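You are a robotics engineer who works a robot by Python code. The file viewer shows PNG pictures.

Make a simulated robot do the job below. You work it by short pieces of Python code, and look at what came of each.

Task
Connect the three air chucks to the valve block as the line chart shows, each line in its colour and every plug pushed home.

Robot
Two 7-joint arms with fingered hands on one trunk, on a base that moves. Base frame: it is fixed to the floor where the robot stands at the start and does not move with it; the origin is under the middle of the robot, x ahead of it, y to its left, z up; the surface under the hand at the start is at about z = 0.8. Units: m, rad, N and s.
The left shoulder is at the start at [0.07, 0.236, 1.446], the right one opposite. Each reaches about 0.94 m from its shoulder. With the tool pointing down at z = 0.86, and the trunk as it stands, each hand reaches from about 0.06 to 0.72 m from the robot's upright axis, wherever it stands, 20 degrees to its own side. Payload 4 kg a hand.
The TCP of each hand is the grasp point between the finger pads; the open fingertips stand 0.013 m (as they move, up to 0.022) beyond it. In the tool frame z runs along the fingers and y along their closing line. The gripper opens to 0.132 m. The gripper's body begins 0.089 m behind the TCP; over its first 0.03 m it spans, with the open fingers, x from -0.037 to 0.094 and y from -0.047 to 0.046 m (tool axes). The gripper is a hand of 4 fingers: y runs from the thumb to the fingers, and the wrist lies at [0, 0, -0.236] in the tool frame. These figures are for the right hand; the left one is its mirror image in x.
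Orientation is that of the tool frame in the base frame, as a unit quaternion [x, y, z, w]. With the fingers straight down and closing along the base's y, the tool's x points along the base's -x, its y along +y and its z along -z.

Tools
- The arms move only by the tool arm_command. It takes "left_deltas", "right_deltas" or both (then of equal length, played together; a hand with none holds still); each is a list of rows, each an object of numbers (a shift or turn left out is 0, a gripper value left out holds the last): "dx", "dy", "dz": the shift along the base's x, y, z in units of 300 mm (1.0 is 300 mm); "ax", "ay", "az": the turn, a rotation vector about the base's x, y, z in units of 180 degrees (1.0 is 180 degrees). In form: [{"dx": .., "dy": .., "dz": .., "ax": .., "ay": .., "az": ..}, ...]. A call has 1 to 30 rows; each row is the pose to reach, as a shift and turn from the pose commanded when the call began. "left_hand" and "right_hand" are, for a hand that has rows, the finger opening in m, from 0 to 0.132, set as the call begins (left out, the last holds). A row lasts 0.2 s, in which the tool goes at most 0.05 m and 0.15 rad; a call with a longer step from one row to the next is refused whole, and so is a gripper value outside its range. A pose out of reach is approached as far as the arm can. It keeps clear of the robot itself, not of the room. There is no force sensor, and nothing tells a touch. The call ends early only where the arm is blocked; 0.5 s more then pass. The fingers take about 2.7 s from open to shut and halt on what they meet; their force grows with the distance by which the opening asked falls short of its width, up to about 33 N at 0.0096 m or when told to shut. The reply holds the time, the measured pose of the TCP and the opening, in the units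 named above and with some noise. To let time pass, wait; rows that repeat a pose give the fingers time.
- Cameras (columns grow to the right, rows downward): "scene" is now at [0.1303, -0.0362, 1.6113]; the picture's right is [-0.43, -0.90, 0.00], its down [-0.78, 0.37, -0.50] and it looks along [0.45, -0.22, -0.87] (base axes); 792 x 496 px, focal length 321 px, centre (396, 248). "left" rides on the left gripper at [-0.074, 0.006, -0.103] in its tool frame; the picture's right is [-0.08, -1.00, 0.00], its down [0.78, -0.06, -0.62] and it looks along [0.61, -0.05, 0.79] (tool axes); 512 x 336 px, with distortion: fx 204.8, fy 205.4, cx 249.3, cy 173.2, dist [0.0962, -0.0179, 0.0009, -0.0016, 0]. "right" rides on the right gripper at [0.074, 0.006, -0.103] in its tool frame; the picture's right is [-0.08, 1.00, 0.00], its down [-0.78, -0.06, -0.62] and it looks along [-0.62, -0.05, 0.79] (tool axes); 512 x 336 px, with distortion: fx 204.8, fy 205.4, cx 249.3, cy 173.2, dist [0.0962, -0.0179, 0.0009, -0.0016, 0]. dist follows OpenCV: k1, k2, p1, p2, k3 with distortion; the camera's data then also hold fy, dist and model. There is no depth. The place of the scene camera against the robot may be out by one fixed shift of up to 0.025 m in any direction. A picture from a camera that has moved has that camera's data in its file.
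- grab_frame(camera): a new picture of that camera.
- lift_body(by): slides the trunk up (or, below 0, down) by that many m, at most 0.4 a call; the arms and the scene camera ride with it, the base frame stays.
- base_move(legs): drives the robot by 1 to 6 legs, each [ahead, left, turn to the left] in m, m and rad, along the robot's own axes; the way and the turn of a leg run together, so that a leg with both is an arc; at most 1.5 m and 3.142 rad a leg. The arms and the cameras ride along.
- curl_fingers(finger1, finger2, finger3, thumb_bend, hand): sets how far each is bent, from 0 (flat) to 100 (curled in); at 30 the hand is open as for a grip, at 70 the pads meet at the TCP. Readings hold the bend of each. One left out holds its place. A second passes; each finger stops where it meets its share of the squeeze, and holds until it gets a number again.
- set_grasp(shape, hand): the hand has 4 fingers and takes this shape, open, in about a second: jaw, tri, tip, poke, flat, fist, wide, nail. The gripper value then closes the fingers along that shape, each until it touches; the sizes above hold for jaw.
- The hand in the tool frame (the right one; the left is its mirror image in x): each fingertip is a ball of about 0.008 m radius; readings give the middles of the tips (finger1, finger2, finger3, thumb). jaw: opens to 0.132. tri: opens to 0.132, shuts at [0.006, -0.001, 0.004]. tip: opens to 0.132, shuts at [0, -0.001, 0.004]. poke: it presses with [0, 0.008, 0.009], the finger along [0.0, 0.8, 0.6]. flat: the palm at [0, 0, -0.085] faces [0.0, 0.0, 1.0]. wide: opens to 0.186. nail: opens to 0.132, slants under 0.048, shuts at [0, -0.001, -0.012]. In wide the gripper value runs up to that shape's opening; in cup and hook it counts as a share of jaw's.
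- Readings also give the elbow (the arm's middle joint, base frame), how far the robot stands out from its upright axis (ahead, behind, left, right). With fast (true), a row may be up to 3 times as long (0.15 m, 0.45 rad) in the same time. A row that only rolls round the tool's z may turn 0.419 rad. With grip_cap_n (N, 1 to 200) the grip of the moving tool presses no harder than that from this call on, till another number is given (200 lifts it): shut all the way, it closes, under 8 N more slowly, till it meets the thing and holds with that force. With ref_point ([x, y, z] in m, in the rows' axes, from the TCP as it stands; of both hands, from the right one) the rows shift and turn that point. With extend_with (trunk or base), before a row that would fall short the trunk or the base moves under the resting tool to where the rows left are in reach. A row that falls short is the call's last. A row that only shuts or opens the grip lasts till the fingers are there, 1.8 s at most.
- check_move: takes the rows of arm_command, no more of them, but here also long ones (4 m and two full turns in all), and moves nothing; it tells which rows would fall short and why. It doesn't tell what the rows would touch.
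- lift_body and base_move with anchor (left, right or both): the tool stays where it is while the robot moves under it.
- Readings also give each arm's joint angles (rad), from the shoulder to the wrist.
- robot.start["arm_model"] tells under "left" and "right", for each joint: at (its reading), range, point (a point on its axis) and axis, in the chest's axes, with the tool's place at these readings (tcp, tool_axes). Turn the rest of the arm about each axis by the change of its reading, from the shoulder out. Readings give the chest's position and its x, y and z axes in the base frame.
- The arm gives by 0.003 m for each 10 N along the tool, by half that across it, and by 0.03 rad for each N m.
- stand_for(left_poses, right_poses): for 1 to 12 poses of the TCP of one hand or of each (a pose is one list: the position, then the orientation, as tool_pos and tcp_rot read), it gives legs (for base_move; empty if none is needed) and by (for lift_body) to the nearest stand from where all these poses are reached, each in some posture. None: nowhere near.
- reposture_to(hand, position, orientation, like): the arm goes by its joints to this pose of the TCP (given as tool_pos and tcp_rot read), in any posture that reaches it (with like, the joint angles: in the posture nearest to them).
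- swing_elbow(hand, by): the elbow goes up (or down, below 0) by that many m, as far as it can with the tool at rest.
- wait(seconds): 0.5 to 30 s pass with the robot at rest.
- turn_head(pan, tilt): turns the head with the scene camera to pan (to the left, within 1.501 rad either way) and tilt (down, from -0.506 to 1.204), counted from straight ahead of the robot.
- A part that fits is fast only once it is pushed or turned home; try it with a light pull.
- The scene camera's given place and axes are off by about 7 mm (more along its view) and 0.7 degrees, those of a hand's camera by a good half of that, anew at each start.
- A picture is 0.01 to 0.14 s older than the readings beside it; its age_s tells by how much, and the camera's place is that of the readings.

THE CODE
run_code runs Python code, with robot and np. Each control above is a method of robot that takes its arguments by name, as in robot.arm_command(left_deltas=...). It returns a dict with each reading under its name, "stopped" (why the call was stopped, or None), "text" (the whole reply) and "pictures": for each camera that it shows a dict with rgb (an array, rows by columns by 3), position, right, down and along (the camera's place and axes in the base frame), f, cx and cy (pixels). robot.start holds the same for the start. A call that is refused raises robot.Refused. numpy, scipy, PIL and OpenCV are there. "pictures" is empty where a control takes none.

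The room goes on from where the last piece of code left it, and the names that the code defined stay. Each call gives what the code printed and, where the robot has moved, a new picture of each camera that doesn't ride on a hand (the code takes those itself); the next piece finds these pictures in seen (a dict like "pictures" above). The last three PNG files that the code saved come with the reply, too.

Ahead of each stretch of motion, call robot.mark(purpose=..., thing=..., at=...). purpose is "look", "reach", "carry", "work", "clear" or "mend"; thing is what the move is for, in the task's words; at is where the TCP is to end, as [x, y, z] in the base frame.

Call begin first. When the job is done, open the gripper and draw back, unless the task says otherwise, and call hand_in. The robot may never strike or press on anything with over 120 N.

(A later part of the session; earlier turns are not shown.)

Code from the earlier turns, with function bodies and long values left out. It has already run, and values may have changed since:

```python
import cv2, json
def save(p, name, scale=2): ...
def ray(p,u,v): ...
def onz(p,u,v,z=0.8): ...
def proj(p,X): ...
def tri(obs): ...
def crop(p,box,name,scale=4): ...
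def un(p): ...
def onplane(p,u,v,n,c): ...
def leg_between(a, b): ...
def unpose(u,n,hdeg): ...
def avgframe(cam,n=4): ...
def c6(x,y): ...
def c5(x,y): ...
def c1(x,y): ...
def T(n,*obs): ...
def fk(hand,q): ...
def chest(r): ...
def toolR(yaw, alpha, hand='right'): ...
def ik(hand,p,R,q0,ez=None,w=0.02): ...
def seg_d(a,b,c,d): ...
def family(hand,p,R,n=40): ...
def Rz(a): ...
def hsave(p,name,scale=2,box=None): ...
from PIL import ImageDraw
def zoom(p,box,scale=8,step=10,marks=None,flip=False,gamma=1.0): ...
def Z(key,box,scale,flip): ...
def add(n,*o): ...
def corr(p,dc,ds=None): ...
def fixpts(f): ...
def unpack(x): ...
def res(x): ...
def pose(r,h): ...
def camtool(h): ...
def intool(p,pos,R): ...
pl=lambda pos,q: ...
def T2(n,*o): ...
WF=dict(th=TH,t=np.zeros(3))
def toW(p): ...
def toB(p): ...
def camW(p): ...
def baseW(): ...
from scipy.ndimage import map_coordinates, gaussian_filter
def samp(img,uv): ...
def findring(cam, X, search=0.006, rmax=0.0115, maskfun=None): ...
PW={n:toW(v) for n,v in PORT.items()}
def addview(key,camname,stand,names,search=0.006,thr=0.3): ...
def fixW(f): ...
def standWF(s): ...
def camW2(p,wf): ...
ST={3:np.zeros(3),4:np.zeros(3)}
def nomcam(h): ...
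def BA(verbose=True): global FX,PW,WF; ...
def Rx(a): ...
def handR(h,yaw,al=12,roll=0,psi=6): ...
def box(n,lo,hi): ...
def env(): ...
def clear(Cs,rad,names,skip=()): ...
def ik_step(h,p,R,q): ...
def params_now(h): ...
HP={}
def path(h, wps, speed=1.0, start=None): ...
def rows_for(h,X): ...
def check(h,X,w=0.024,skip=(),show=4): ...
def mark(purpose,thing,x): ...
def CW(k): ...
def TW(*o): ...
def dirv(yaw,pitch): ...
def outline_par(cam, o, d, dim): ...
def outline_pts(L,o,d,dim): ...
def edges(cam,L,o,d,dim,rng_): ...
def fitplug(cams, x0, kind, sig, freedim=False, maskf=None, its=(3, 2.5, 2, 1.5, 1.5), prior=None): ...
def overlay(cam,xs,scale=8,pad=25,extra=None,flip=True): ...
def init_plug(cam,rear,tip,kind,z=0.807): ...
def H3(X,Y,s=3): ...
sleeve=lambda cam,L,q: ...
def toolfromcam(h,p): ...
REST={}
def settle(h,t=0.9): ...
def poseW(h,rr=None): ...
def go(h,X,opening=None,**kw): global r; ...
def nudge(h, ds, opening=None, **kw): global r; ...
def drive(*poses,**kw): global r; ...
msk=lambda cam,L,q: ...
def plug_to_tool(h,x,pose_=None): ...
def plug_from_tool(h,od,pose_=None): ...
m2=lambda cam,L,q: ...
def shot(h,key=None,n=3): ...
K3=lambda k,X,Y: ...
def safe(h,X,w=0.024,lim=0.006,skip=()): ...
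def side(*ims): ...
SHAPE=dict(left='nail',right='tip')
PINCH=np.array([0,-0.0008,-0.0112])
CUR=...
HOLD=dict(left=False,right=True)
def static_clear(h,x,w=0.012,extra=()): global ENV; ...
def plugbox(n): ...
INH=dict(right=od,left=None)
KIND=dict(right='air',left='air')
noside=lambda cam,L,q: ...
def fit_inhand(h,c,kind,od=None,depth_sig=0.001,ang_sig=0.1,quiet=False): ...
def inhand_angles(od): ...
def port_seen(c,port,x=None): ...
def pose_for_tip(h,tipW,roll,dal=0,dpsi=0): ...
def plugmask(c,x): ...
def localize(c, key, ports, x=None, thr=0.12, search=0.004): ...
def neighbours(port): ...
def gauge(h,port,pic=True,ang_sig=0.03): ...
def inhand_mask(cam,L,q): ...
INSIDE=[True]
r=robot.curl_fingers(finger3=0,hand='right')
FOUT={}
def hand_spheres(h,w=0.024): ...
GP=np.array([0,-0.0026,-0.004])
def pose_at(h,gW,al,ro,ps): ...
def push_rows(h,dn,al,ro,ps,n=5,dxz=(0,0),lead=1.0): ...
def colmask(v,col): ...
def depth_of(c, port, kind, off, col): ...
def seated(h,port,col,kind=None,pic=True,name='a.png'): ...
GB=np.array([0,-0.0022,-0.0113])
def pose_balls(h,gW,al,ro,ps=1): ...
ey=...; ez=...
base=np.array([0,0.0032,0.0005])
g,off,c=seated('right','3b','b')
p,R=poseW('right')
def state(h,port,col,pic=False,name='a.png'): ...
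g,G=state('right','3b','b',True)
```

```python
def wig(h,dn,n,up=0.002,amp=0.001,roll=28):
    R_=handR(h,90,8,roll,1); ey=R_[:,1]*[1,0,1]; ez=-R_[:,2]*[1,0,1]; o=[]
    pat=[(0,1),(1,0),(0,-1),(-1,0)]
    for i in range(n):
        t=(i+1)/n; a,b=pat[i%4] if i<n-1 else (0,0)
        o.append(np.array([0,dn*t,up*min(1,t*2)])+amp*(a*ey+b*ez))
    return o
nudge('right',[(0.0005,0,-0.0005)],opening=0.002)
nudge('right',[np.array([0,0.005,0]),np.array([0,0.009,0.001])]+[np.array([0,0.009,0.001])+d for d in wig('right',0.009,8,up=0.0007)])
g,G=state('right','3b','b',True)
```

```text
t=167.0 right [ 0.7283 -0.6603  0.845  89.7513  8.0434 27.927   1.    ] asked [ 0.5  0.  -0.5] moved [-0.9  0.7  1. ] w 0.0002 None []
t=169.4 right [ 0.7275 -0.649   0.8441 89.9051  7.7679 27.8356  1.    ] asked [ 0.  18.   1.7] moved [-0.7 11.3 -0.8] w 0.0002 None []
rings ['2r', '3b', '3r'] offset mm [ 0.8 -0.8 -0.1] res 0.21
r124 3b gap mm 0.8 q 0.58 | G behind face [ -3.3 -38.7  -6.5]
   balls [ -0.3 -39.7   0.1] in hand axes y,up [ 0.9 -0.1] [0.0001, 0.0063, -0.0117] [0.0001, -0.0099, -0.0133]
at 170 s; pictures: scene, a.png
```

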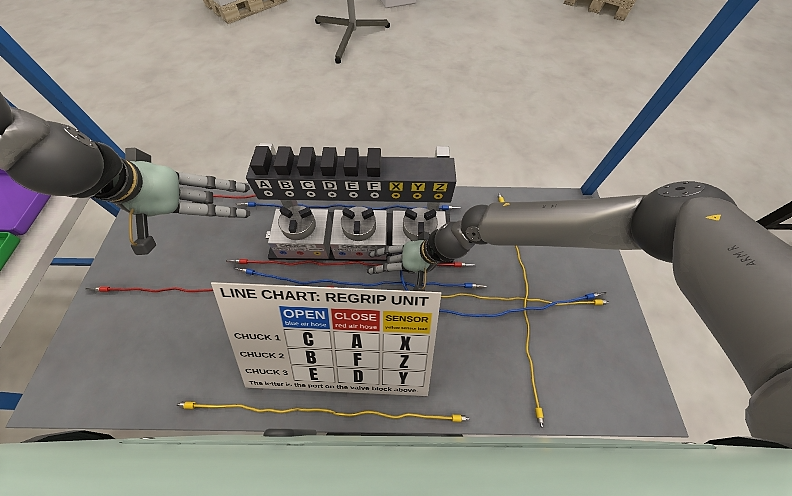

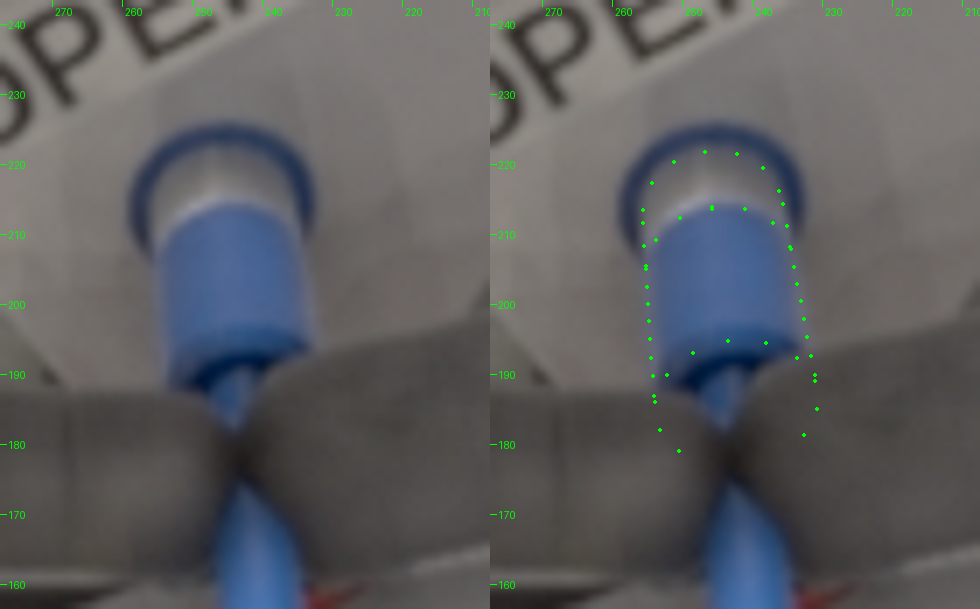

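```python
nudge('right',wig('right',0.002,3,up=0.0003,amp=0.0007)); g,G=state('right','3b','b',True,'b.png')
nudge('right',[(0,-0.005,-0.001),(0,-0.009,-0.002),(0,-0.0105,-0.0025)],grip_cap_n=5); g,G=state('right','3b','b',True)
```

```text
t=171.1 right [ 0.7275 -0.6491  0.8446 89.8417  7.5511 27.8679  1.    ] asked [0.  2.  0.3] moved [-0.  -0.2  0.4] w 0.0002 None []
rings ['2r', '3b', '3r'] offset mm [ 0.8 -0.1 -0.5] res 0.14
r125 3b gap mm 0.8 q 0.61 | G behind face [ -3.4 -38.3  -6.5]
   balls [ -0.4 -39.2   0.1] in hand axes y,up [ 1.  -0.1] [0.0001, 0.0063, -0.0117] [0.0001, -0.0099, -0.0133]
t=172.3 right [ 0.7272 -0.6508  0.8442 89.8876  8.1499 27.9854  1.    ] asked [  0.  -10.5  -2.5] moved [-0.2 -1.6 -0.3] w 0.0002 None []
rings ['2r', '3b', '3r'] offset mm [ 1.8 -1.4 -0.4] res 0.25
r126 3b gap mm 1.0 q 0.57 | G behind face [ -2.6 -41.1  -6.7]
   balls [  0.4 -42.1  -0.1] in hand axes y,up [0.3 0.1] [-0.0002, 0.0054, -0.0102] [0.0007, -0.0106, -0.0117]
at 172 s; pictures: scene, b.png, a.png
```

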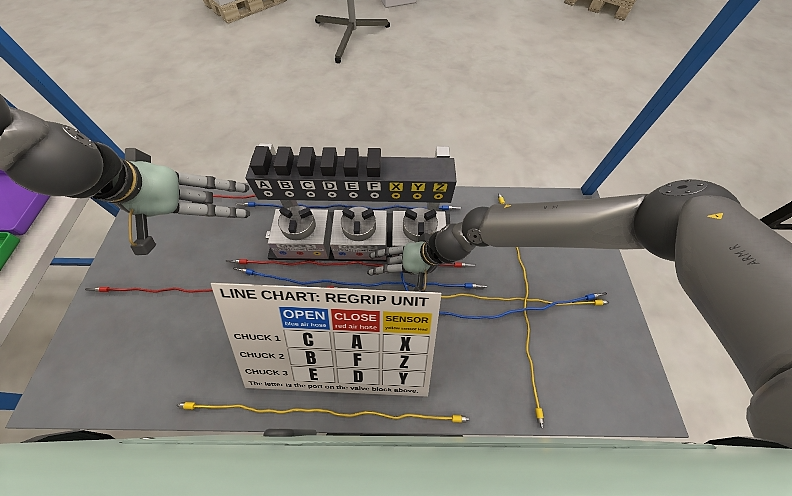

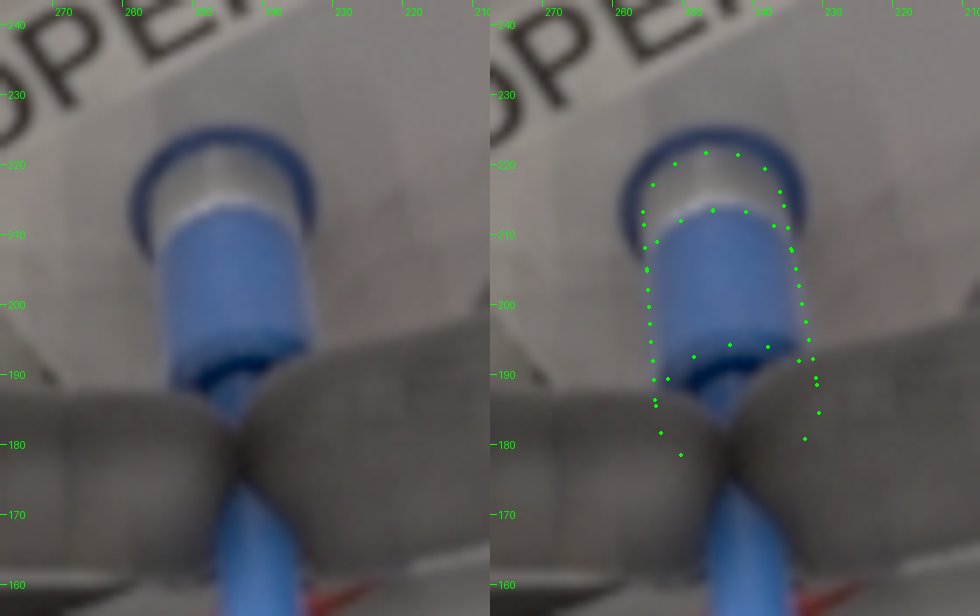

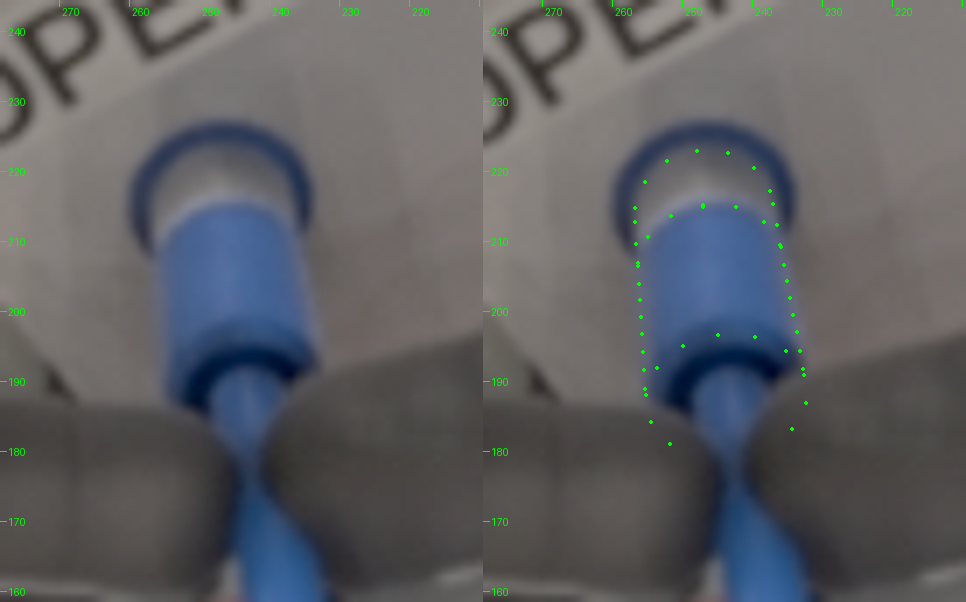

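```python
INSIDE[0]=False; FOUT.clear()
nudge('right',[(0,-0.002,0)],opening=0.024,grip_cap_n=200)
a=params_now('right')
X=path('right',[(a[0]+0.02,a[1]-0.003,a[2]+0.04,90,7,24,1),(0.86,-0.665,0.97,85,5,10,0),(1.02,-0.70,1.05,45,5,2,0)])
if safe('right',X,0.024,0.004):
    mark('clear','blue air hose',X[-1]); go('right',X)
    c=shot('right','r31'); hsave(c,'r.png',2); cs=shot('scene','s31'); zoom(cs,(300,170,700,440),4,step=50).save('a.png')
```

```text
t=173.2 right [ 0.73   -0.6519  0.8444 89.618   8.0256 27.909   1.    ] asked [ 0. -2.  0.] moved [ 2.8 -1.2  0.2] w 0.0171 None []
rows 12 ikerr 0.0001 q [ 1.65  0.98 -1.99  2.   -1.21 -0.2   1.79] elb [ 1.23 -0.87  1.45] | blocks:f3@0 16, chuck:f3@0 26, jaw:palm@0 43, table:thumb@0 44
t=176.5 right [ 1.0192 -0.7012  1.0497 45.1309  4.7722  2.4696  0.    ] err mm [-0.8 -1.2 -0.3] w 0.0246 elb [ 1.23 -0.88  1.45] q [ 1.66  0.99 -2.    2.03 -1.21 -0.2   1.79] []
at 177 s; pictures: scene, r.png, a.png
```

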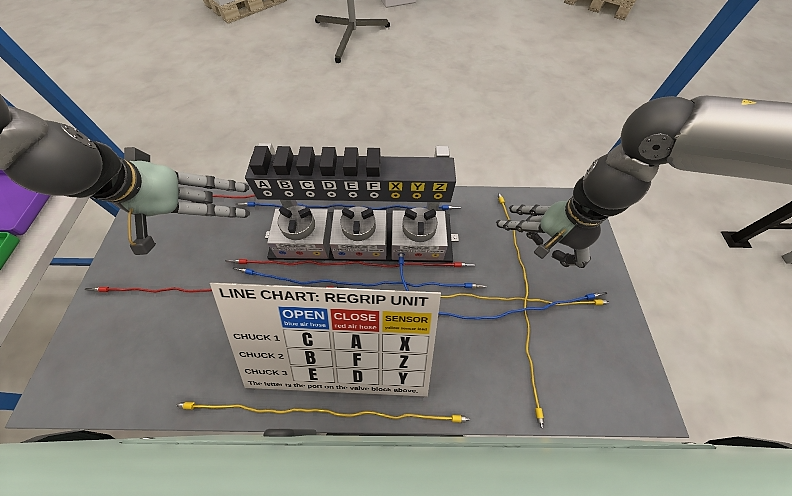

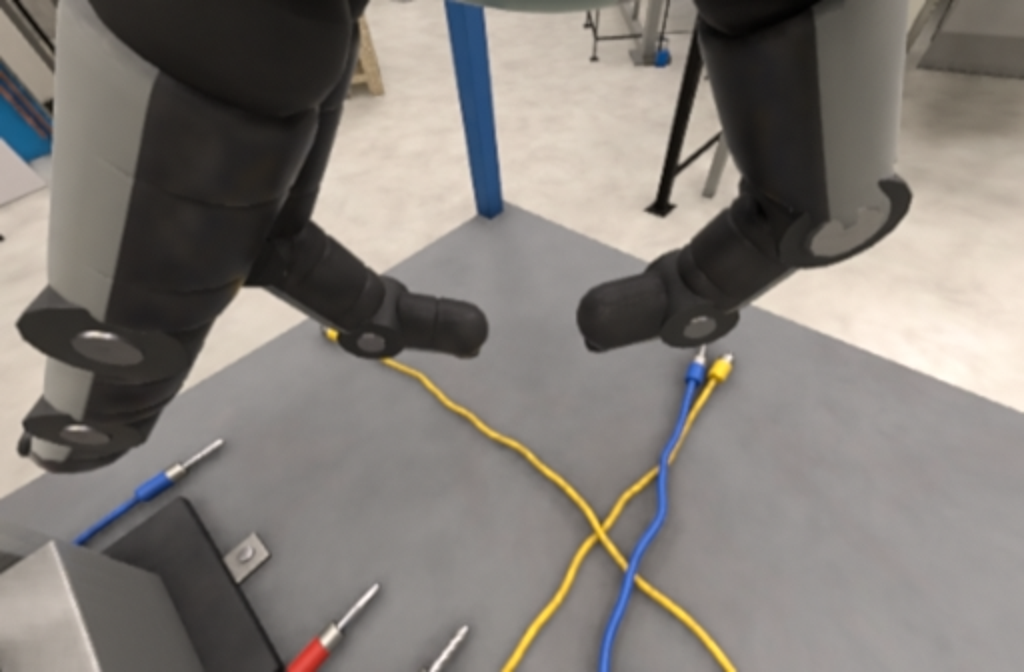

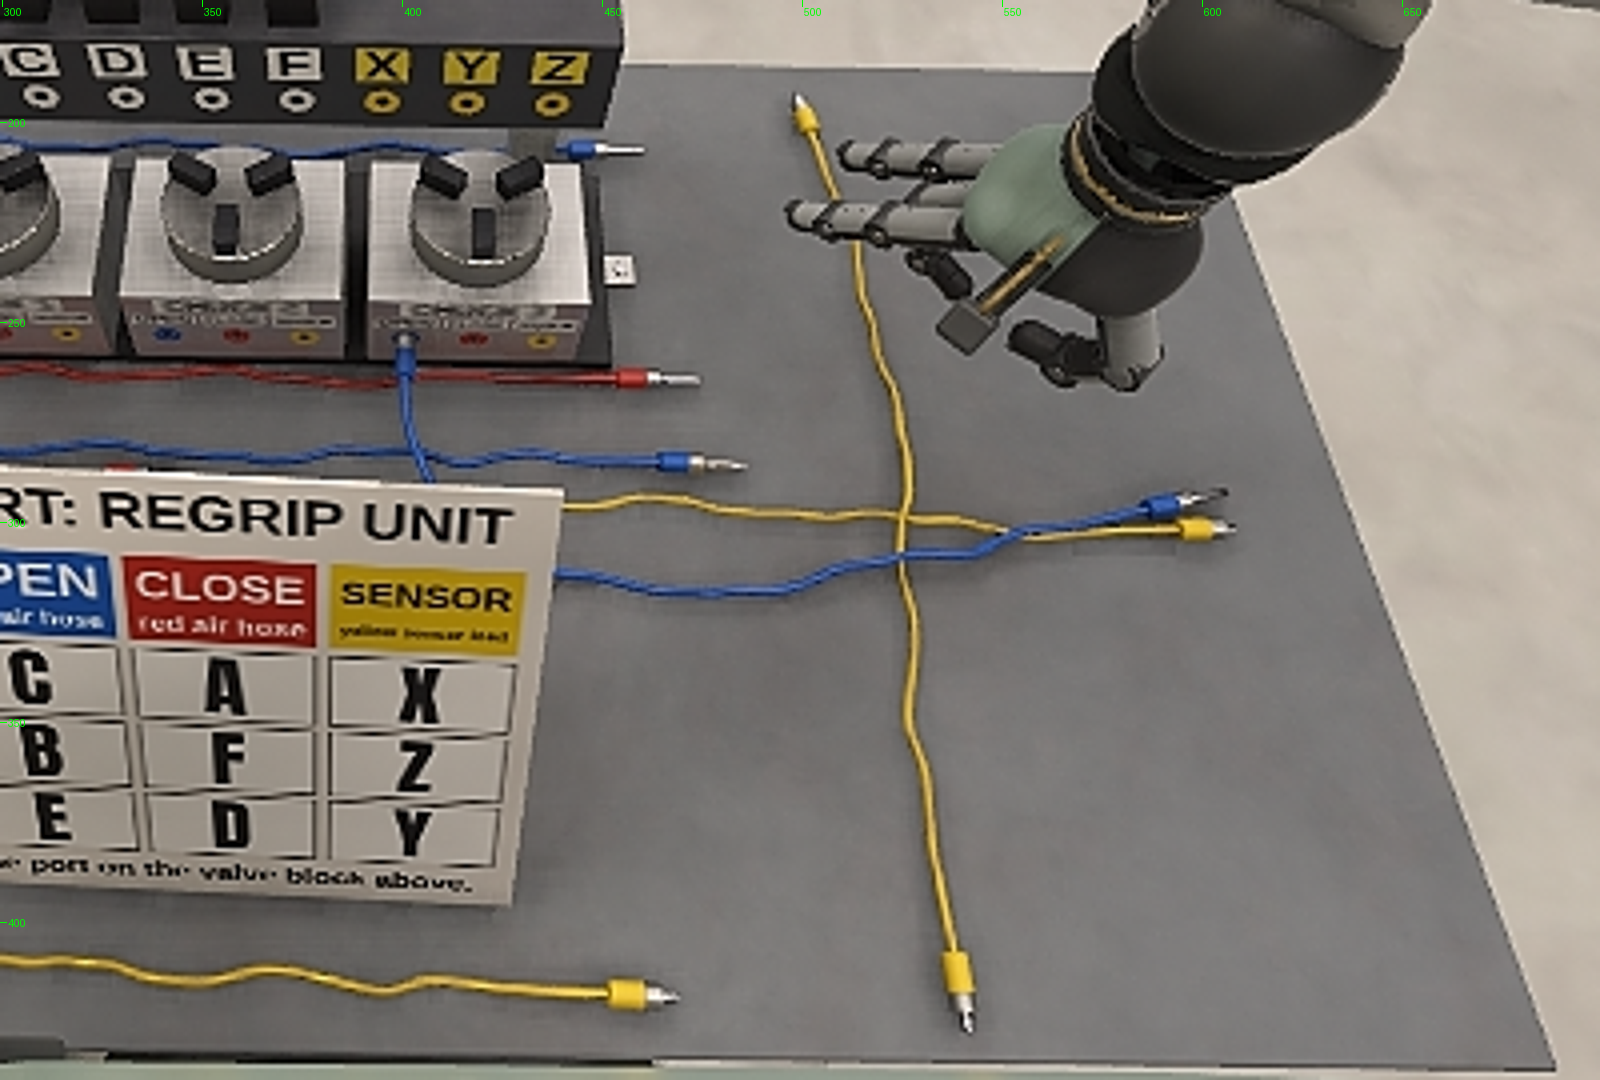

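```python
import inspect, time
print('GP',GP,'GB',GB,'PINCH',PINCH,'INH',INH,'KIND',KIND,'FOUT',FOUT,'SHAPE',SHAPE)
cs=shot('scene','s_a')
from PIL import Image
Image.fromarray(cs['rgb'].astype(np.uint8)).resize((1584,992),Image.LANCZOS).save('a.png')
```

```text
GP [ 0.     -0.0026 -0.004 ] GB [ 0.     -0.0022 -0.0113] PINCH [ 0.     -0.0008 -0.0112] INH {'right': (array([ 0.0106, -0.0023, -0.0021]), array([-0.967 ,  0.0404, -0.2515])), 'left': None} KIND {'right': 'air', 'left': 'air'} FOUT {} SHAPE {'left': 'nail', 'right': 'nail'}
at 177 s; pictures: a.png
```

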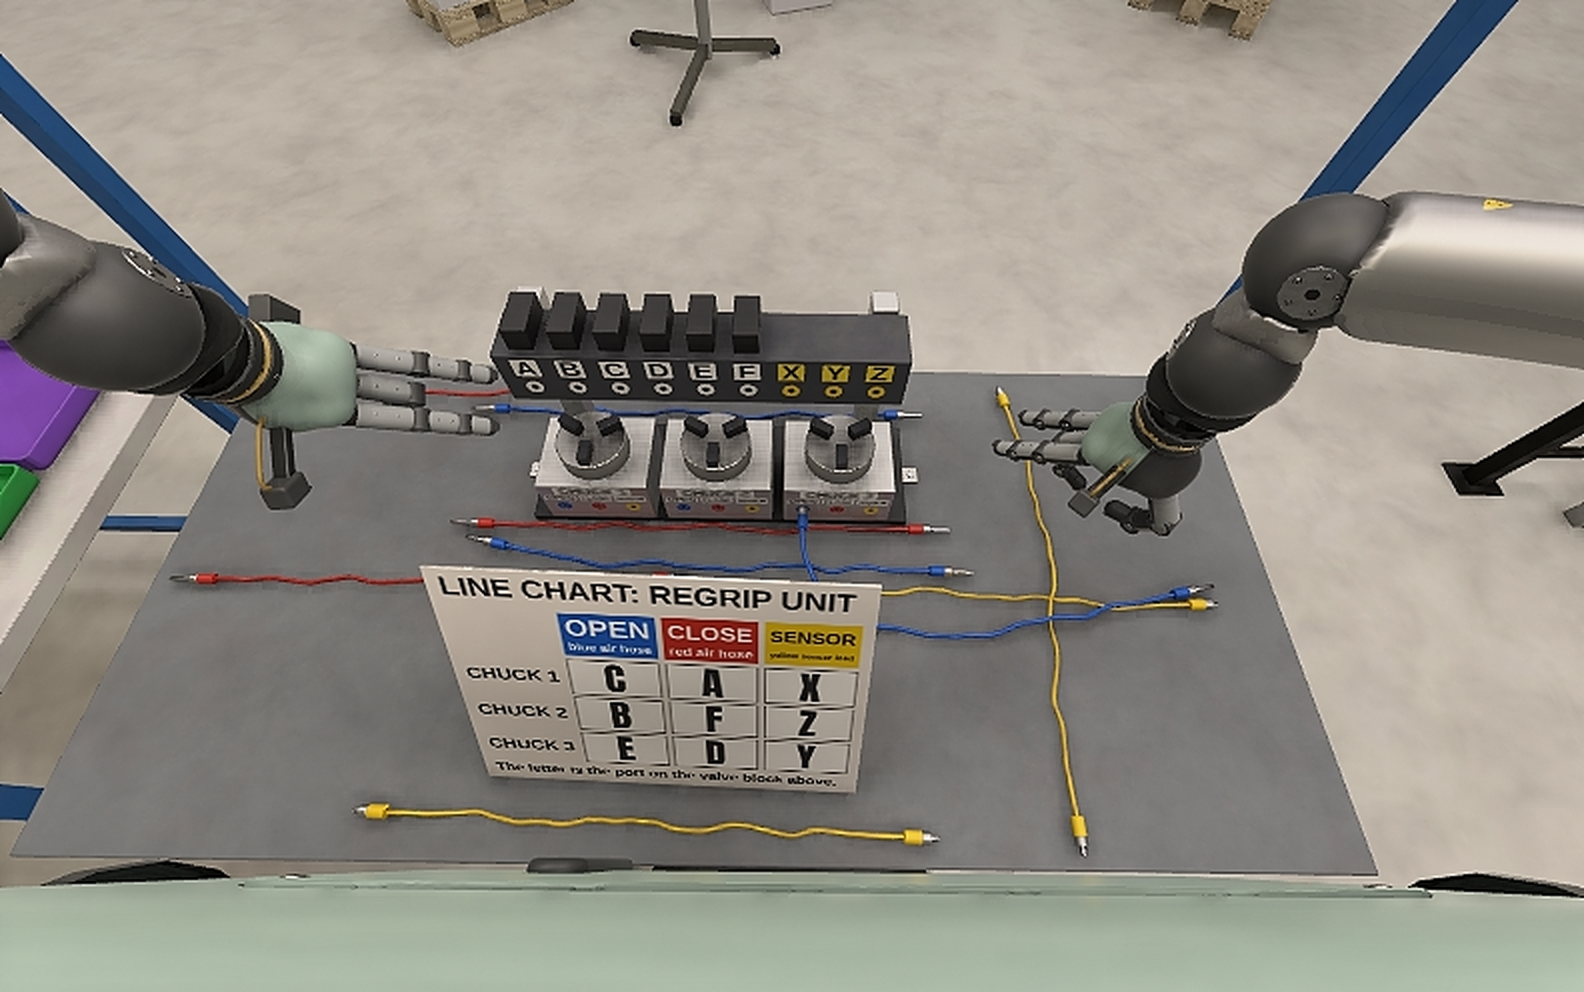

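```python
print({k:np.round(v*1000,1) for k,v in ST.items()}, WF)
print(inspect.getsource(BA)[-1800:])
def topview(c,box,res=0.001,z=0.803,gamma=0.8,grid=0.05,marks=None,circles=None):
    u0,u1,n0,n1=box; U,N=np.meshgrid(np.arange(u0,u1,res),np.arange(n1,n0,-res)); X=np.stack([U.ravel(),N.ravel(),np.full(U.size,z)],1)
    Y=X-c['position']; zc_=Y@c['along']; ok=(zc_>0.01)&(np.hypot(Y@c['right'],Y@c['down'])<1.75*zc_)
    uv=np.full((len(X),2),-10.); uv[ok]=proj(c,X[ok]); uv=uv.reshape(*U.shape,2).astype(np.float32)
    a=cv2.remap(c['rgb'],uv[...,0],uv[...,1],cv2.INTER_CUBIC); im=Image.fromarray((255*(a/255.)**gamma).astype(np.uint8)); d=ImageDraw.Draw(im)
    tr=lambda u,n:((u-u0)/res,(n1-n)/res)
    for u in np.arange(np.ceil(u0/grid)*grid,u1,grid): x=tr(u,0)[0]; d.line([x,0,x,7],fill=(0,255,0)); d.text((x+2,7),f'{u:.2f}',fill=(0,255,0))
    for n in np.arange(np.ceil(n0/grid)*grid,n1,grid): y=tr(0,n)[1]; d.line([0,y,7,y],fill=(0,255,0)); d.text((9,y-5),f'{n:.2f}',fill=(0,255,0))
    for m in ([] if marks is None else marks): x,y=tr(*m[:2]); d.ellipse([x-1.5,y-1.5,x+1.5,y+1.5],fill=(0,255,0))
    for m in ([] if circles is None else circles): x,y=tr(*m[:2]); k=m[2]/res; d.ellipse([x-k,y-k,x+k,y+k],outline=(255,0,255))
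    return im
def findplug(c,guess,yaw,col,rad=0.025,dyaw=30,z=0.8045):
    cm=gaussian_filter(np.clip(colmask(c['rgb'],col),0,1),0.6)[...,None]; T_=[]
    for s in(0.003,0.007,0.012,0.016):
        for y in(-0.005,0,0.005): T_.append((s,y,1.0))
    for s in(-0.009,-0.005): T_+=[(s,-0.0065,-1.0),(s,0.0065,-1.0),(s,0,0.7)]
    for s in(0.025,0.03): T_+=[(s,-0.004,-0.8),(s,0,-0.8),(s,0.004,-0.8)]
    for s in(0.005,0.014): T_+=[(s,-0.011,-0.7),(s,0.011,-0.7)]
    T_=np.array(T_); g=np.arange(-rad,rad+1e-6,0.0015); G=np.stack(np.meshgrid(g,g),-1).reshape(-1,2)+guess[:2]; best=(-9,)
    for a in np.radians(yaw+np.arange(-dyaw,dyaw+1,5)):
        o=T_[:,:2]@np.array([[np.cos(a),np.sin(a)],[-np.sin(a),np.cos(a)]]); X=(G[:,None]+o[None]).reshape(-1,2); uv=proj(c,np.c_[X,np.full(len(X),z)]).astype(np.float32).reshape(len(G),-1,2)
        v=cv2.remap(cm[...,0].astype(np.float32),uv[...,0],uv[...,1],cv2.INTER_LINEAR)@T_[:,2]; i=v.argmax()
        if v[i]>best[0]: best=(v[i],G[i],a)
    kind='sen' if col=='y' else 'air'
    x,sd=fitplug([c],np.r_[best[1],z,best[2],0],kind,[.004,.004,.0005,.15,.02],maskf=m2)
    print('plug',np.round(x[:3],4),'yaw',round(np.degrees(x[3]),1),'| coarse',np.round(best[1],4),round(np.degrees(best[2])),'score',round(best[0],1),'sd',np.round(sd[:2]*1000,2)); return x
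def footprint(h,x,w=0.024,zmax=0.013):
    A,names=hand_spheres(h,w); R=handR(h,*x[3:]); C=A[:,:3]@R.T+x[:3]-R@PINCH; z0=x[2]-0.0105
    return [(c[0],c[1],rr) for c,rr in zip(C,A[:,3]) if c[2]-rr<z0+zmax]
class at_base:
    # plan as if the base stood at (u,n,heading), trunk moved by dz; the hands ride along
    def __init__(s,u,n,hd,dz=0,q=None): s.b=np.array([u,n,np.radians(hd)]); s.dz=dz; s.q=q or {}
    def __enter__(s):
        global r
        s.r0=r; s.rest=dict(REST); s.hp={k:v.copy() for k,v in HP.items()}; b0=baseW(); Rd=Rz(s.b[2]-b0[2]); f=lambda p:toB(Rd@(toW(p)-[*b0[:2],0])+[*s.b[:2],s.dz])
        for h in('left','right'):
            poseW(h); s.rest[h]=REST[h]; p=dict(REST[h]); p['position']=f(p['position'])
            for k in('right','down','along'): p[k]=Rd@p[k]
            REST[h]=p; HP[h]=HP[h]+[np.degrees(s.b[2]-b0[2]),0,0,0]
        r=dict(r); r['chest position']=f(r['chest position']); r['chest axes']=[Rd@np.array(a) for a in r['chest axes']]
        for h,q in s.q.items(): r[h+'_joint angles']=q
    def __exit__(s,*a):
        global r
        r=s.r0; REST.clear(); REST.update(s.rest); HP.update(s.hp)
def endq(h,X,q=None):
    q=np.array(r[h+'_joint angles'] if q is None else q); cp,cR=chest(r)
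    for x in X:
        R=handR(h,*x[3:]); q,e,pts=ik_step(h,cR.T@(toB(x[:3]-R@PINCH)-cp),cR.T@Rz(WF['th'])@R,q)
    return q
print(baseW(),params_now('left'),params_now('right'))
topview(cs,(-0.15,1.4,-1.06,-0.3),0.001).save('a.png')
for bu,bn,hd in((0.10,-1.13,90),(0.05,-1.13,90),(0.12,-1.13,105),(0.15,-1.10,110)):
  with at_base(bu,bn,hd):
    a=params_now('right'); print(bu,bn,hd,np.round(a,2),np.round(params_now('left'),2))
    X=path('right',[(0.10,-0.71,1.08,130,3,2,0),(-0.03,-0.71,0.93,175,3,2.5,0),(-0.064,-0.71,0.807,180,3,2.5,0)]); check('right',X,skip=('table','chart','gusset','bar','blocks'))
```

```text
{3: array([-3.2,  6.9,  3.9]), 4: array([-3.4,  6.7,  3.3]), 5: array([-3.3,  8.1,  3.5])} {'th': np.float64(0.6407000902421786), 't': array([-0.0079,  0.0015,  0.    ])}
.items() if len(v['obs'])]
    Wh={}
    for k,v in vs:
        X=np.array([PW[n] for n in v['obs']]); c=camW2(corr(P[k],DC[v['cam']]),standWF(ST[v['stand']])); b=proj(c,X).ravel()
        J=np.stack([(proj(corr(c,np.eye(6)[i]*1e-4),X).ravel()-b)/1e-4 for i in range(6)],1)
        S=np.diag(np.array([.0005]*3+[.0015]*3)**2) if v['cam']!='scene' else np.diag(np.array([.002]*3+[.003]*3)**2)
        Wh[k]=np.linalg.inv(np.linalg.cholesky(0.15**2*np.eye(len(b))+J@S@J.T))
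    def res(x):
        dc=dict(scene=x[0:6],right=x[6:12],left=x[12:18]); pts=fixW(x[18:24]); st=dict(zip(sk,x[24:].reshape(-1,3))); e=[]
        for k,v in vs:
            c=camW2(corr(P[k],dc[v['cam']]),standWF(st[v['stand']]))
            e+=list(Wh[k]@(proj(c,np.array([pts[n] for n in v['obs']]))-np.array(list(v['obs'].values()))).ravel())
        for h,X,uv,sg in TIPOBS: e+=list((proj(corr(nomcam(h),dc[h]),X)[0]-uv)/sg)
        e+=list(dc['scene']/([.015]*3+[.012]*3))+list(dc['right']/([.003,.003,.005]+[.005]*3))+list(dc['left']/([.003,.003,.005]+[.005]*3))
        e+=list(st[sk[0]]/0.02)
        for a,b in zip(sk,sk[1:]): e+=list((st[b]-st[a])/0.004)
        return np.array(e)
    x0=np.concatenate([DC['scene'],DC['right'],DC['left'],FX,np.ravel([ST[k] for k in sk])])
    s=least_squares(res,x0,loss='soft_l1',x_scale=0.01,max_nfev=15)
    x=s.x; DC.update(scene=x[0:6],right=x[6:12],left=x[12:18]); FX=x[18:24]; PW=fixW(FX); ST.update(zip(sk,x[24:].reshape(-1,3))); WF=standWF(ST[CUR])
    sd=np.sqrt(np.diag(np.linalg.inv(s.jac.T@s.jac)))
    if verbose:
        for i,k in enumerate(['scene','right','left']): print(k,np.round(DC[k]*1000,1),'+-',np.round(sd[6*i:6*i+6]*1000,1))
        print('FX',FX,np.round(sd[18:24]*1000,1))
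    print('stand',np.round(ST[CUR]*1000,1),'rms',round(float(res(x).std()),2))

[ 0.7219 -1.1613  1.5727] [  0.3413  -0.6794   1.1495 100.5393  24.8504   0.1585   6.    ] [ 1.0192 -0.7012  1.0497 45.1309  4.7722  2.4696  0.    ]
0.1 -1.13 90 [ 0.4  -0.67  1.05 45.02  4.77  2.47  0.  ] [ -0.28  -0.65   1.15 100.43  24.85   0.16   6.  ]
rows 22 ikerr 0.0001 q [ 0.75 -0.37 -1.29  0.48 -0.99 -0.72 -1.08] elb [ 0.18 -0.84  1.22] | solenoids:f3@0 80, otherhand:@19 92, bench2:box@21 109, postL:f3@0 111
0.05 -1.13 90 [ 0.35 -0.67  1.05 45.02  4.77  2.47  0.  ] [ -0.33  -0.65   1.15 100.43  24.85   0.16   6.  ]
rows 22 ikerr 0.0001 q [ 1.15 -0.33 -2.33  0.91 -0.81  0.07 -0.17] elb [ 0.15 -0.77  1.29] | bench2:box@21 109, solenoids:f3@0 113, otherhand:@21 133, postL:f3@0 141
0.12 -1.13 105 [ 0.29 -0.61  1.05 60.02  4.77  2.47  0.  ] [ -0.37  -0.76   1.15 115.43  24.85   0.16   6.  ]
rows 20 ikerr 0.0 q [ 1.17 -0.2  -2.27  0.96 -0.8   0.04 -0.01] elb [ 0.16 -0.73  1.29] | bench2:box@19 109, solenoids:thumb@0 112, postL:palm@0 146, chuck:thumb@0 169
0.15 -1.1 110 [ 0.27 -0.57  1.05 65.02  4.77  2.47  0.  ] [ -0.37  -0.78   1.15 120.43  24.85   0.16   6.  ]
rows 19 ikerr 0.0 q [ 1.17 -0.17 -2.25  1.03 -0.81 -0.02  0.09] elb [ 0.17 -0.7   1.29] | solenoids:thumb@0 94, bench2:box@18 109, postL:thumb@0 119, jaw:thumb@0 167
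at 177 s; pictures: a.png
```

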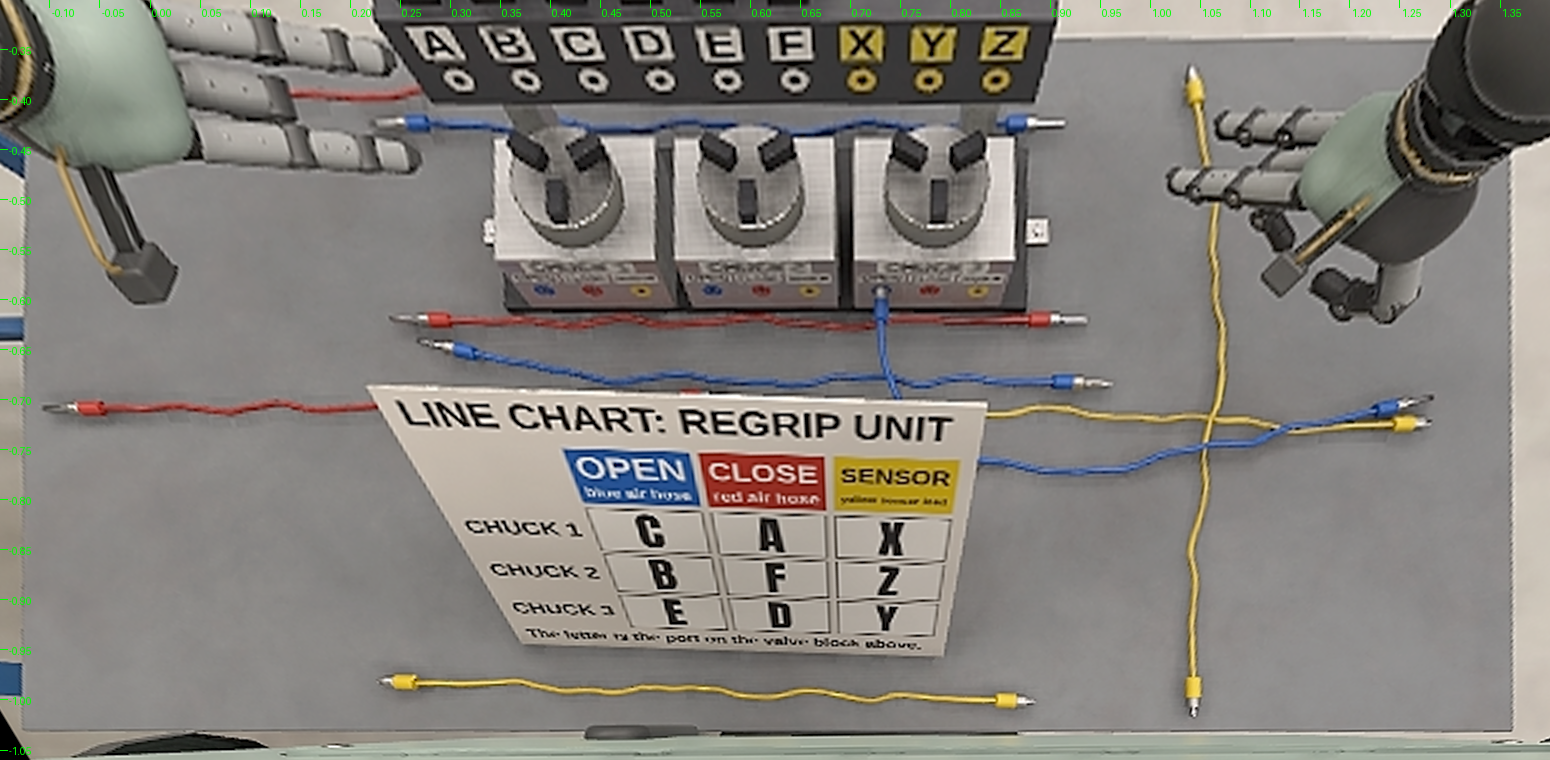

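```python
def restand(pic=False):
    global CUR
    CUR+=1; ST[CUR]=ST[CUR-1].copy()
X=path('right',[(0.90,-0.70,1.12,100,3,2.5,0),(0.72,-0.73,1.14,172,3,2.5,0)])
mark('reach','red air hose',np.array([-0.064,-0.71,0.86]))
if safe('right',X,lim=0.02):
    print(robot.check_move(right_deltas=rows_for('right',X))['text'][:600])
    go('right',X)
    drive((0.02,-1.13,95)); restand()
    print(params_now('right'),params_now('left'))
    c=shot('right','r_a'); cs=shot('scene','s_b')
    x=findplug(c,np.array([-0.05,-0.708]),180,'r',0.03)
    side(topview(c,(-0.2,0.3,-0.95,-0.5),marks=[x[:2]]),topview(cs,(-0.2,0.3,-0.95,-0.5))).save('a.png')
```

```text
rows 18 ikerr 0.0002 q [ 1.83  0.24 -1.88  1.91 -1.19  0.19  0.24] elb [ 1.01 -0.75  1.52] | chart:f1@11 64, bar:f3@3 85, solenoids:thumb@17 130, gusset:f1@17 131
every row is in reach
right fingertips at the last pose, as now bent (base frame): [[1.075, -0.232, 1.141], [1.016, -0.172, 1.14], [1.035, -0.256, 1.146], [0.996, -0.135, 1.141]]
t=180.7 right [  0.7201  -0.7289   1.1401 171.9748   2.961    2.3395   0.    ] err mm [0.1 1.1 0.1] w 0.0246 elb [ 1.01 -0.75  1.52] q [ 1.83  0.24 -1.87  1.93 -1.2   0.18  0.26] []
base [ 0.1831 -1.1311  1.6364] stopped in leg 1: the robot was blocked (the scanner: something stands in the base's way); the commanded pose is now the measured one
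[  0.154   -0.6993   1.1405 175.5414   3.0793   2.4065   0.    ] [ -0.2275  -0.6726   1.1498 104.1983  24.8732   0.1934   6.    ]
plug [-0.0469 -0.7055  0.8044] yaw 178.5 | coarse [-0.05  -0.705] 180 score 9.1 sd [0.65 0.49]
at 189 s; pictures: scene, a.png
```

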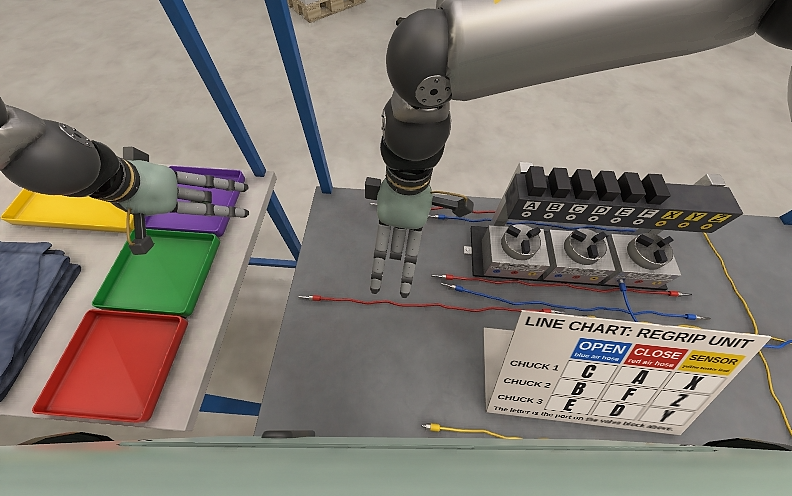

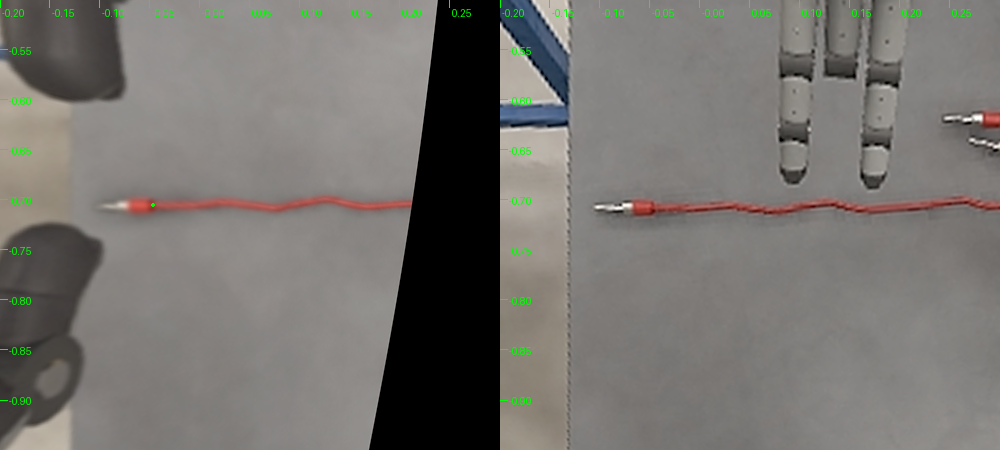

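```python
print(r['text'])
xp=x.copy()
for al in(3,8,12):
    X=path('right',[(0.03,-0.706,0.97,178,al,2.5,0),(-0.056,-0.7055,0.86,178.5,al,2.5,0),(-0.056,-0.7055,0.807,178.5,al,2.5,0)]); check('right',X,skip=('table',))
    print(robot.check_move(right_deltas=rows_for('right',X))['text'][:900])
```

```text
time_s: 188.8
left_tool_pos: [0.2083, -0.6692, 1.1396]
left_tcp_rot: [0.374, 0.902, 0.084, -0.198]
left_grip_width: 0.0243
left_shape: nail
left_bend: [1.0, 68.0, 1.0, 52.0]
left_fingertips: [[-0.0232, 0.1025, -0.0123], [-0.0004, 0.02, -0.0111], [0.0227, 0.1021, -0.0118], [0.0006, -0.0219, -0.0119]]
left_joint angles: [1.778, 1.401, -1.84, 2.232, -1.215, -0.347, 0.852]
left_elbow: [0.276, -1.0449, 1.4535]
right_tool_pos: [0.5347, -0.4687, 1.1285]
right_tcp_rot: [0.96, 0.277, -0.018, 0.027]
right_grip_width: 0.0246
right_shape: nail
right_bend: [2.0, 68.0, 0.0, 52.0]
right_fingertips: [[0.0223, 0.1016, -0.0108], [0.0005, 0.0202, -0.0111], [-0.0233, 0.1026, -0.0128], [-0.0004, -0.022, -0.0127]]
right_joint angles: [1.834, 0.243, -1.871, 1.932, -1.197, 0.182, 0.26]
right_elbow: [0.7715, -0.2988, 1.5223]
trunk travel left (down, up): [-0.921, 0.019]
robot x, y, heading: [0.8159, -0.7968, 2.281]
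stands out: [0.524, 0.288, 0.648, 0.354]
chest position: [0.8118, -0.792, 1.4413]
chest axes: [[-0.649, 0.7608, -0.0031], [-0.7608, -0.649, -0.0015], [-0.0032, 0.0014, 1.0]]
head pan, tilt: [0.002, 1.049]
stopped in leg 1: the robot was blocked (the scanner: something stands in the base's way); the commanded pose is now the measured one
rows 11 ikerr 0.0346 q [ 0.48 -0.37 -0.75  0.67 -0.5  -1.21 -1.72] elb [ 0.25 -0.86  1.19] | otherhand:@7 46, bench2:box@9 117, chart:forearm@9 140, gusset:forearm@9 219
right hand would fall short: row 8, 9, 10, 11 (row 8: the arm would meet the robot's body; short by 0.023 m and 0.0 rad; the last pose is in reach with the trunk moved by -0.2 m; with extend_with the robot looks for a place from which the rows are in reach)
right fingertips at the last pose, as now bent (base frame): [[0.447, -0.669, 0.808], [0.382, -0.616, 0.807], [0.411, -0.697, 0.813], [0.358, -0.581, 0.807]]
rows 11 ikerr 0.0275 q [ 0.49 -0.35 -0.76  0.67 -0.54 -1.12 -1.69] elb [ 0.26 -0.86  1.19] | otherhand:@7 65, bench2:box@9 128, chart:forearm@9 136, gusset:forearm@9 222
right hand would fall short: row 9, 10, 11 (row 9: the arm would meet the robot's body; short by 0.034 m and 0.0 rad; the last pose is in reach with the trunk moved by -0.1 m; with extend_with the robot looks for a place from which the rows are in reach)
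right fingertips at the last pose, as now bent (base frame): [[0.447, -0.669, 0.806], [0.382, -0.616, 0.807], [0.411, -0.696, 0.815], [0.358, -0.581, 0.807]]
rows 11 ikerr 0.0024 q [ 0.57 -0.37 -0.84  0.56 -0.61 -0.94 -1.6 ] elb [ 0.25 -0.87  1.19] | otherhand:@8 79, bench2:f3@8 131, chart:forearm@10 143, gusset:forearm@10 230
right hand would fall short: row 9, 10, 11 (row 9: the arm would meet the robot's body; short by 0.005 m and 0.0 rad; the last pose is in reach with the trunk moved by -0.05 m; with extend_with the robot looks for a place from which the rows are in reach)
right fingertips at the last pose, as now bent (base frame): [[0.447, -0.669, 0.805], [0.382, -0.616, 0.807], [0.411, -0.696, 0.816], [0.358, -0.581, 0.807]]
at 189 s; pictures: scene
```

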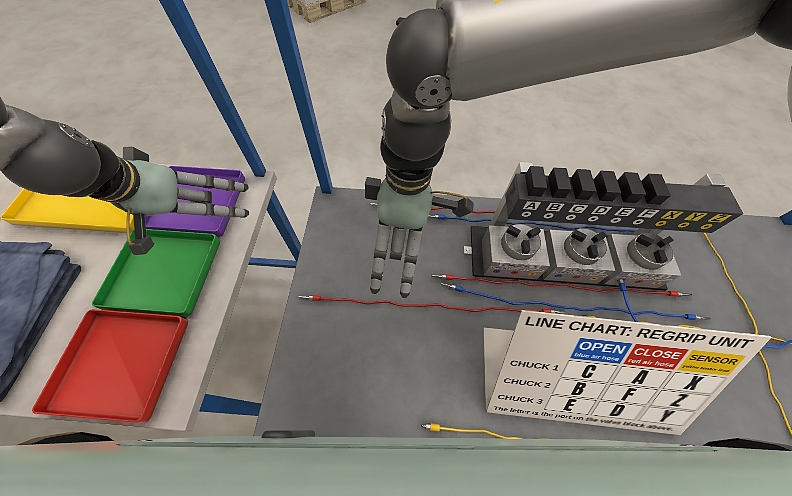

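```python
with at_base(0.21,-1.14,120):
    print(np.round(params_now('right'),2),np.round(params_now('left'),2))
    X=path('right',[(-0.05,-0.71,0.93,180,5,2.5,0),(-0.056,-0.7055,0.807,178.5,5,2.5,0)]); check('right',X,skip=('table',))
drive((0.21,-1.14,120))
X=path('right',[(-0.05,-0.71,0.93,180,5,2.5,0),(-0.056,-0.7055,0.852,178.5,5,2.5,0)])
X2=np.vstack([X,[[-0.056,-0.7055,0.807,178.5,5,2.5,0]]])
t=robot.check_move(right_deltas=rows_for('right',X2))['text']; print(t[:300])
def pickpose(x,s,al=5,ro=2.5,z=0.8068): return np.r_[(x[:3]+s*dirv(x[3],0))[:2],z,np.degrees(x[3]),al,ro,0]
def hoverlook(h,guess,yaw,col,s=0.009,al=5,ro=2.5,rad=0.015,dyaw=15):
    c=shot(h,h[0]+'_hov'); x=findplug(c,np.array(guess),yaw,col,rad,dyaw); xp=pickpose(x,s,al,ro); xp[3]=(xp[3]-HP[h][0]+180)%360-180+HP[h][0]
    side(topview(c,(xp[0]-.13,xp[0]+.13,xp[1]-.13,xp[1]+.13),0.0005,circles=footprint(h,xp)),overlay(c,[x],6,15)).save('a.png'); print('pick',np.round(xp,4),'now',np.round(params_now(h),4)); return x,xp
if t.startswith('every') and safe('right',X):
    go('right',X); x,xp=hoverlook('right',(-0.047,-0.7055),178,'r')
```

```text
[ -0.01  -0.77   1.14 201.78   3.08   2.41   0.  ] [ -0.36  -0.91   1.15 130.44  24.87   0.19   6.  ]
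rows 10 ikerr 0.0 q [ 1.18 -0.05 -2.2   0.94 -0.77  0.04  0.1 ] elb [ 0.19 -0.71  1.29] | bench2:box@9 122, otherhand:@2 219, sign:forearm@1 228, chart:forearm@9 264
base [ 0.2091 -1.1404  2.1006] None
every row is in reach
right fingertips at the last pose, as now bent (base frame): [[0.447, -0.668, 0.808], [0.382, -0.615, 0.807], [0.411, -0.696, 0.814], [0.358, -0.58, 0.808]]
rows 8 ikerr 0.0 q [ 1.27  0.02 -2.15  1.13 -0.83 -0.01  0.17] elb [ 0.2  -0.69  1.32] | table:thumb@7 45, bench2:box@7 122, otherhand:@2 223, sign:forearm@1 228
t=193.2 right [ -0.0544  -0.7048   0.8508 178.5287   5.1326   2.6618   0.    ] err mm [ 1.6  0.7 -1.2] w 0.0246 elb [ 0.2  -0.68  1.32] q [ 1.28  0.04 -2.15  1.16 -0.82 -0.02  0.17] []
plug [-0.0482 -0.7057  0.8043] yaw 180.3 | coarse [-0.05   -0.7055] 183 score 12.4 sd [0.41 0.18]
pick [ -0.0572  -0.7058   0.8068 180.3245   5.       2.5      0.    ] now [ -0.0544  -0.7048   0.8508 178.5287   5.1326   2.6618   0.    ]
at 193 s; pictures: scene, a.png
```

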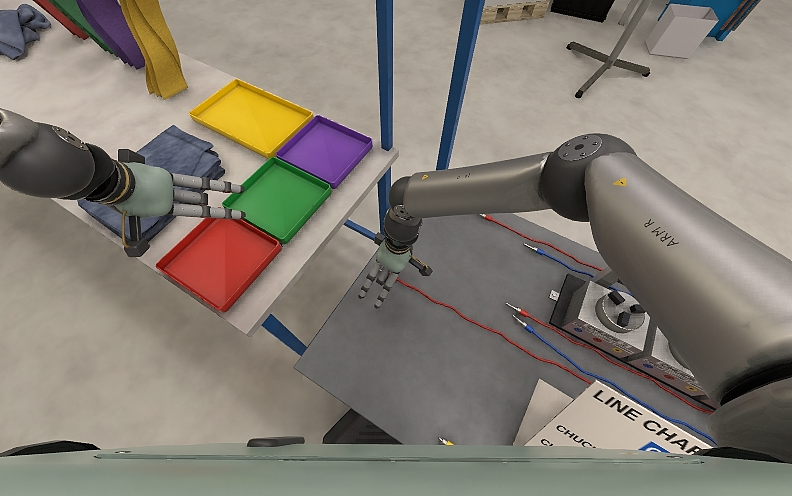

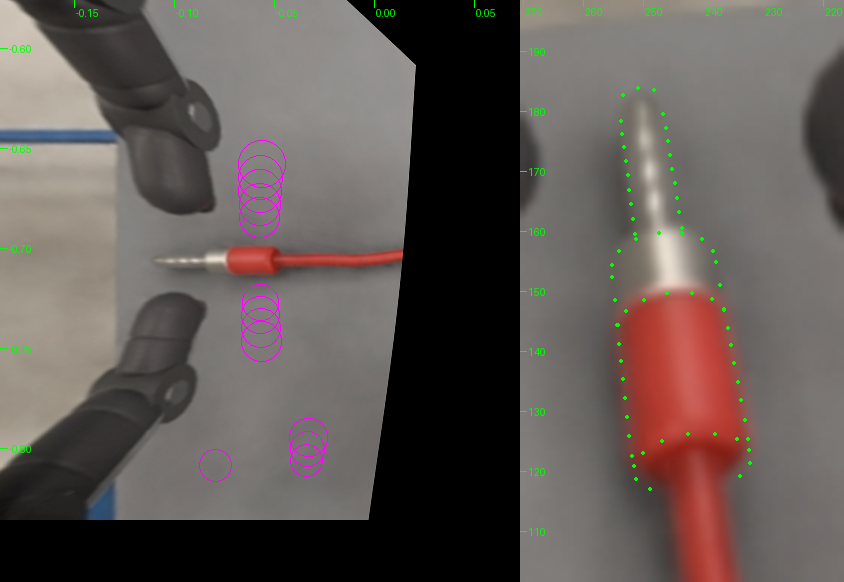

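```python
def pick(h,xp,kind,up=4,back=0.0):
    X=path(h,[xp],speed=0.5); go(h,X)
    d=-dirv(np.radians(xp[3]),0)*back
    nudge(h,[[0,0,0]]+[np.array([0,0,0.008*i])+d*i/up for i in range(1,up+1)],opening=0.0,grip_cap_n=5)
    KIND[h]=kind; INSIDE[0]=False; c=shot(h,h[0]+'_in'); x,od=fit_inhand(h,c,kind); INH[h]=od; HOLD[h]=True
    side(Image.fromarray(c['rgb']).rotate(180).resize((768,504),Image.BICUBIC),overlay(c,[x],5,15)).save('a.png'); print(r[h+'_fingertips'],r[h+'_bend'])
pick('right',xp,'air')
```

```text
t=194.4 right [ -0.0588  -0.7061   0.8073 180.1692   5.0675   2.2971   0.    ] err mm [-1.6 -0.3  0.5] w 0.0252 elb [ 0.19 -0.71  1.29] q [ 1.18 -0.04 -2.19  0.97 -0.77  0.01  0.09] []
t=195.9 right [ -0.0563  -0.7052   0.8398 180.0236   5.0419   2.3405   0.    ] asked [ 0.  0. 32.] moved [ 2.5  0.9 32.5] w 0.0001 None []
in hand: s 0.0029 at [ 0.     -0.0063 -0.0041] alpha 1.2 psi -6.9 | yaw,pitch [186.8   4.1]
[[0.0237, 0.0995, -0.0095], [0.0005, 0.0049, -0.0101], [-0.0233, 0.1026, -0.0128], [-0.0002, -0.0083, -0.0123]] [3.0, 75.0, 0.0, 87.0]
at 196 s; pictures: scene, a.png
```

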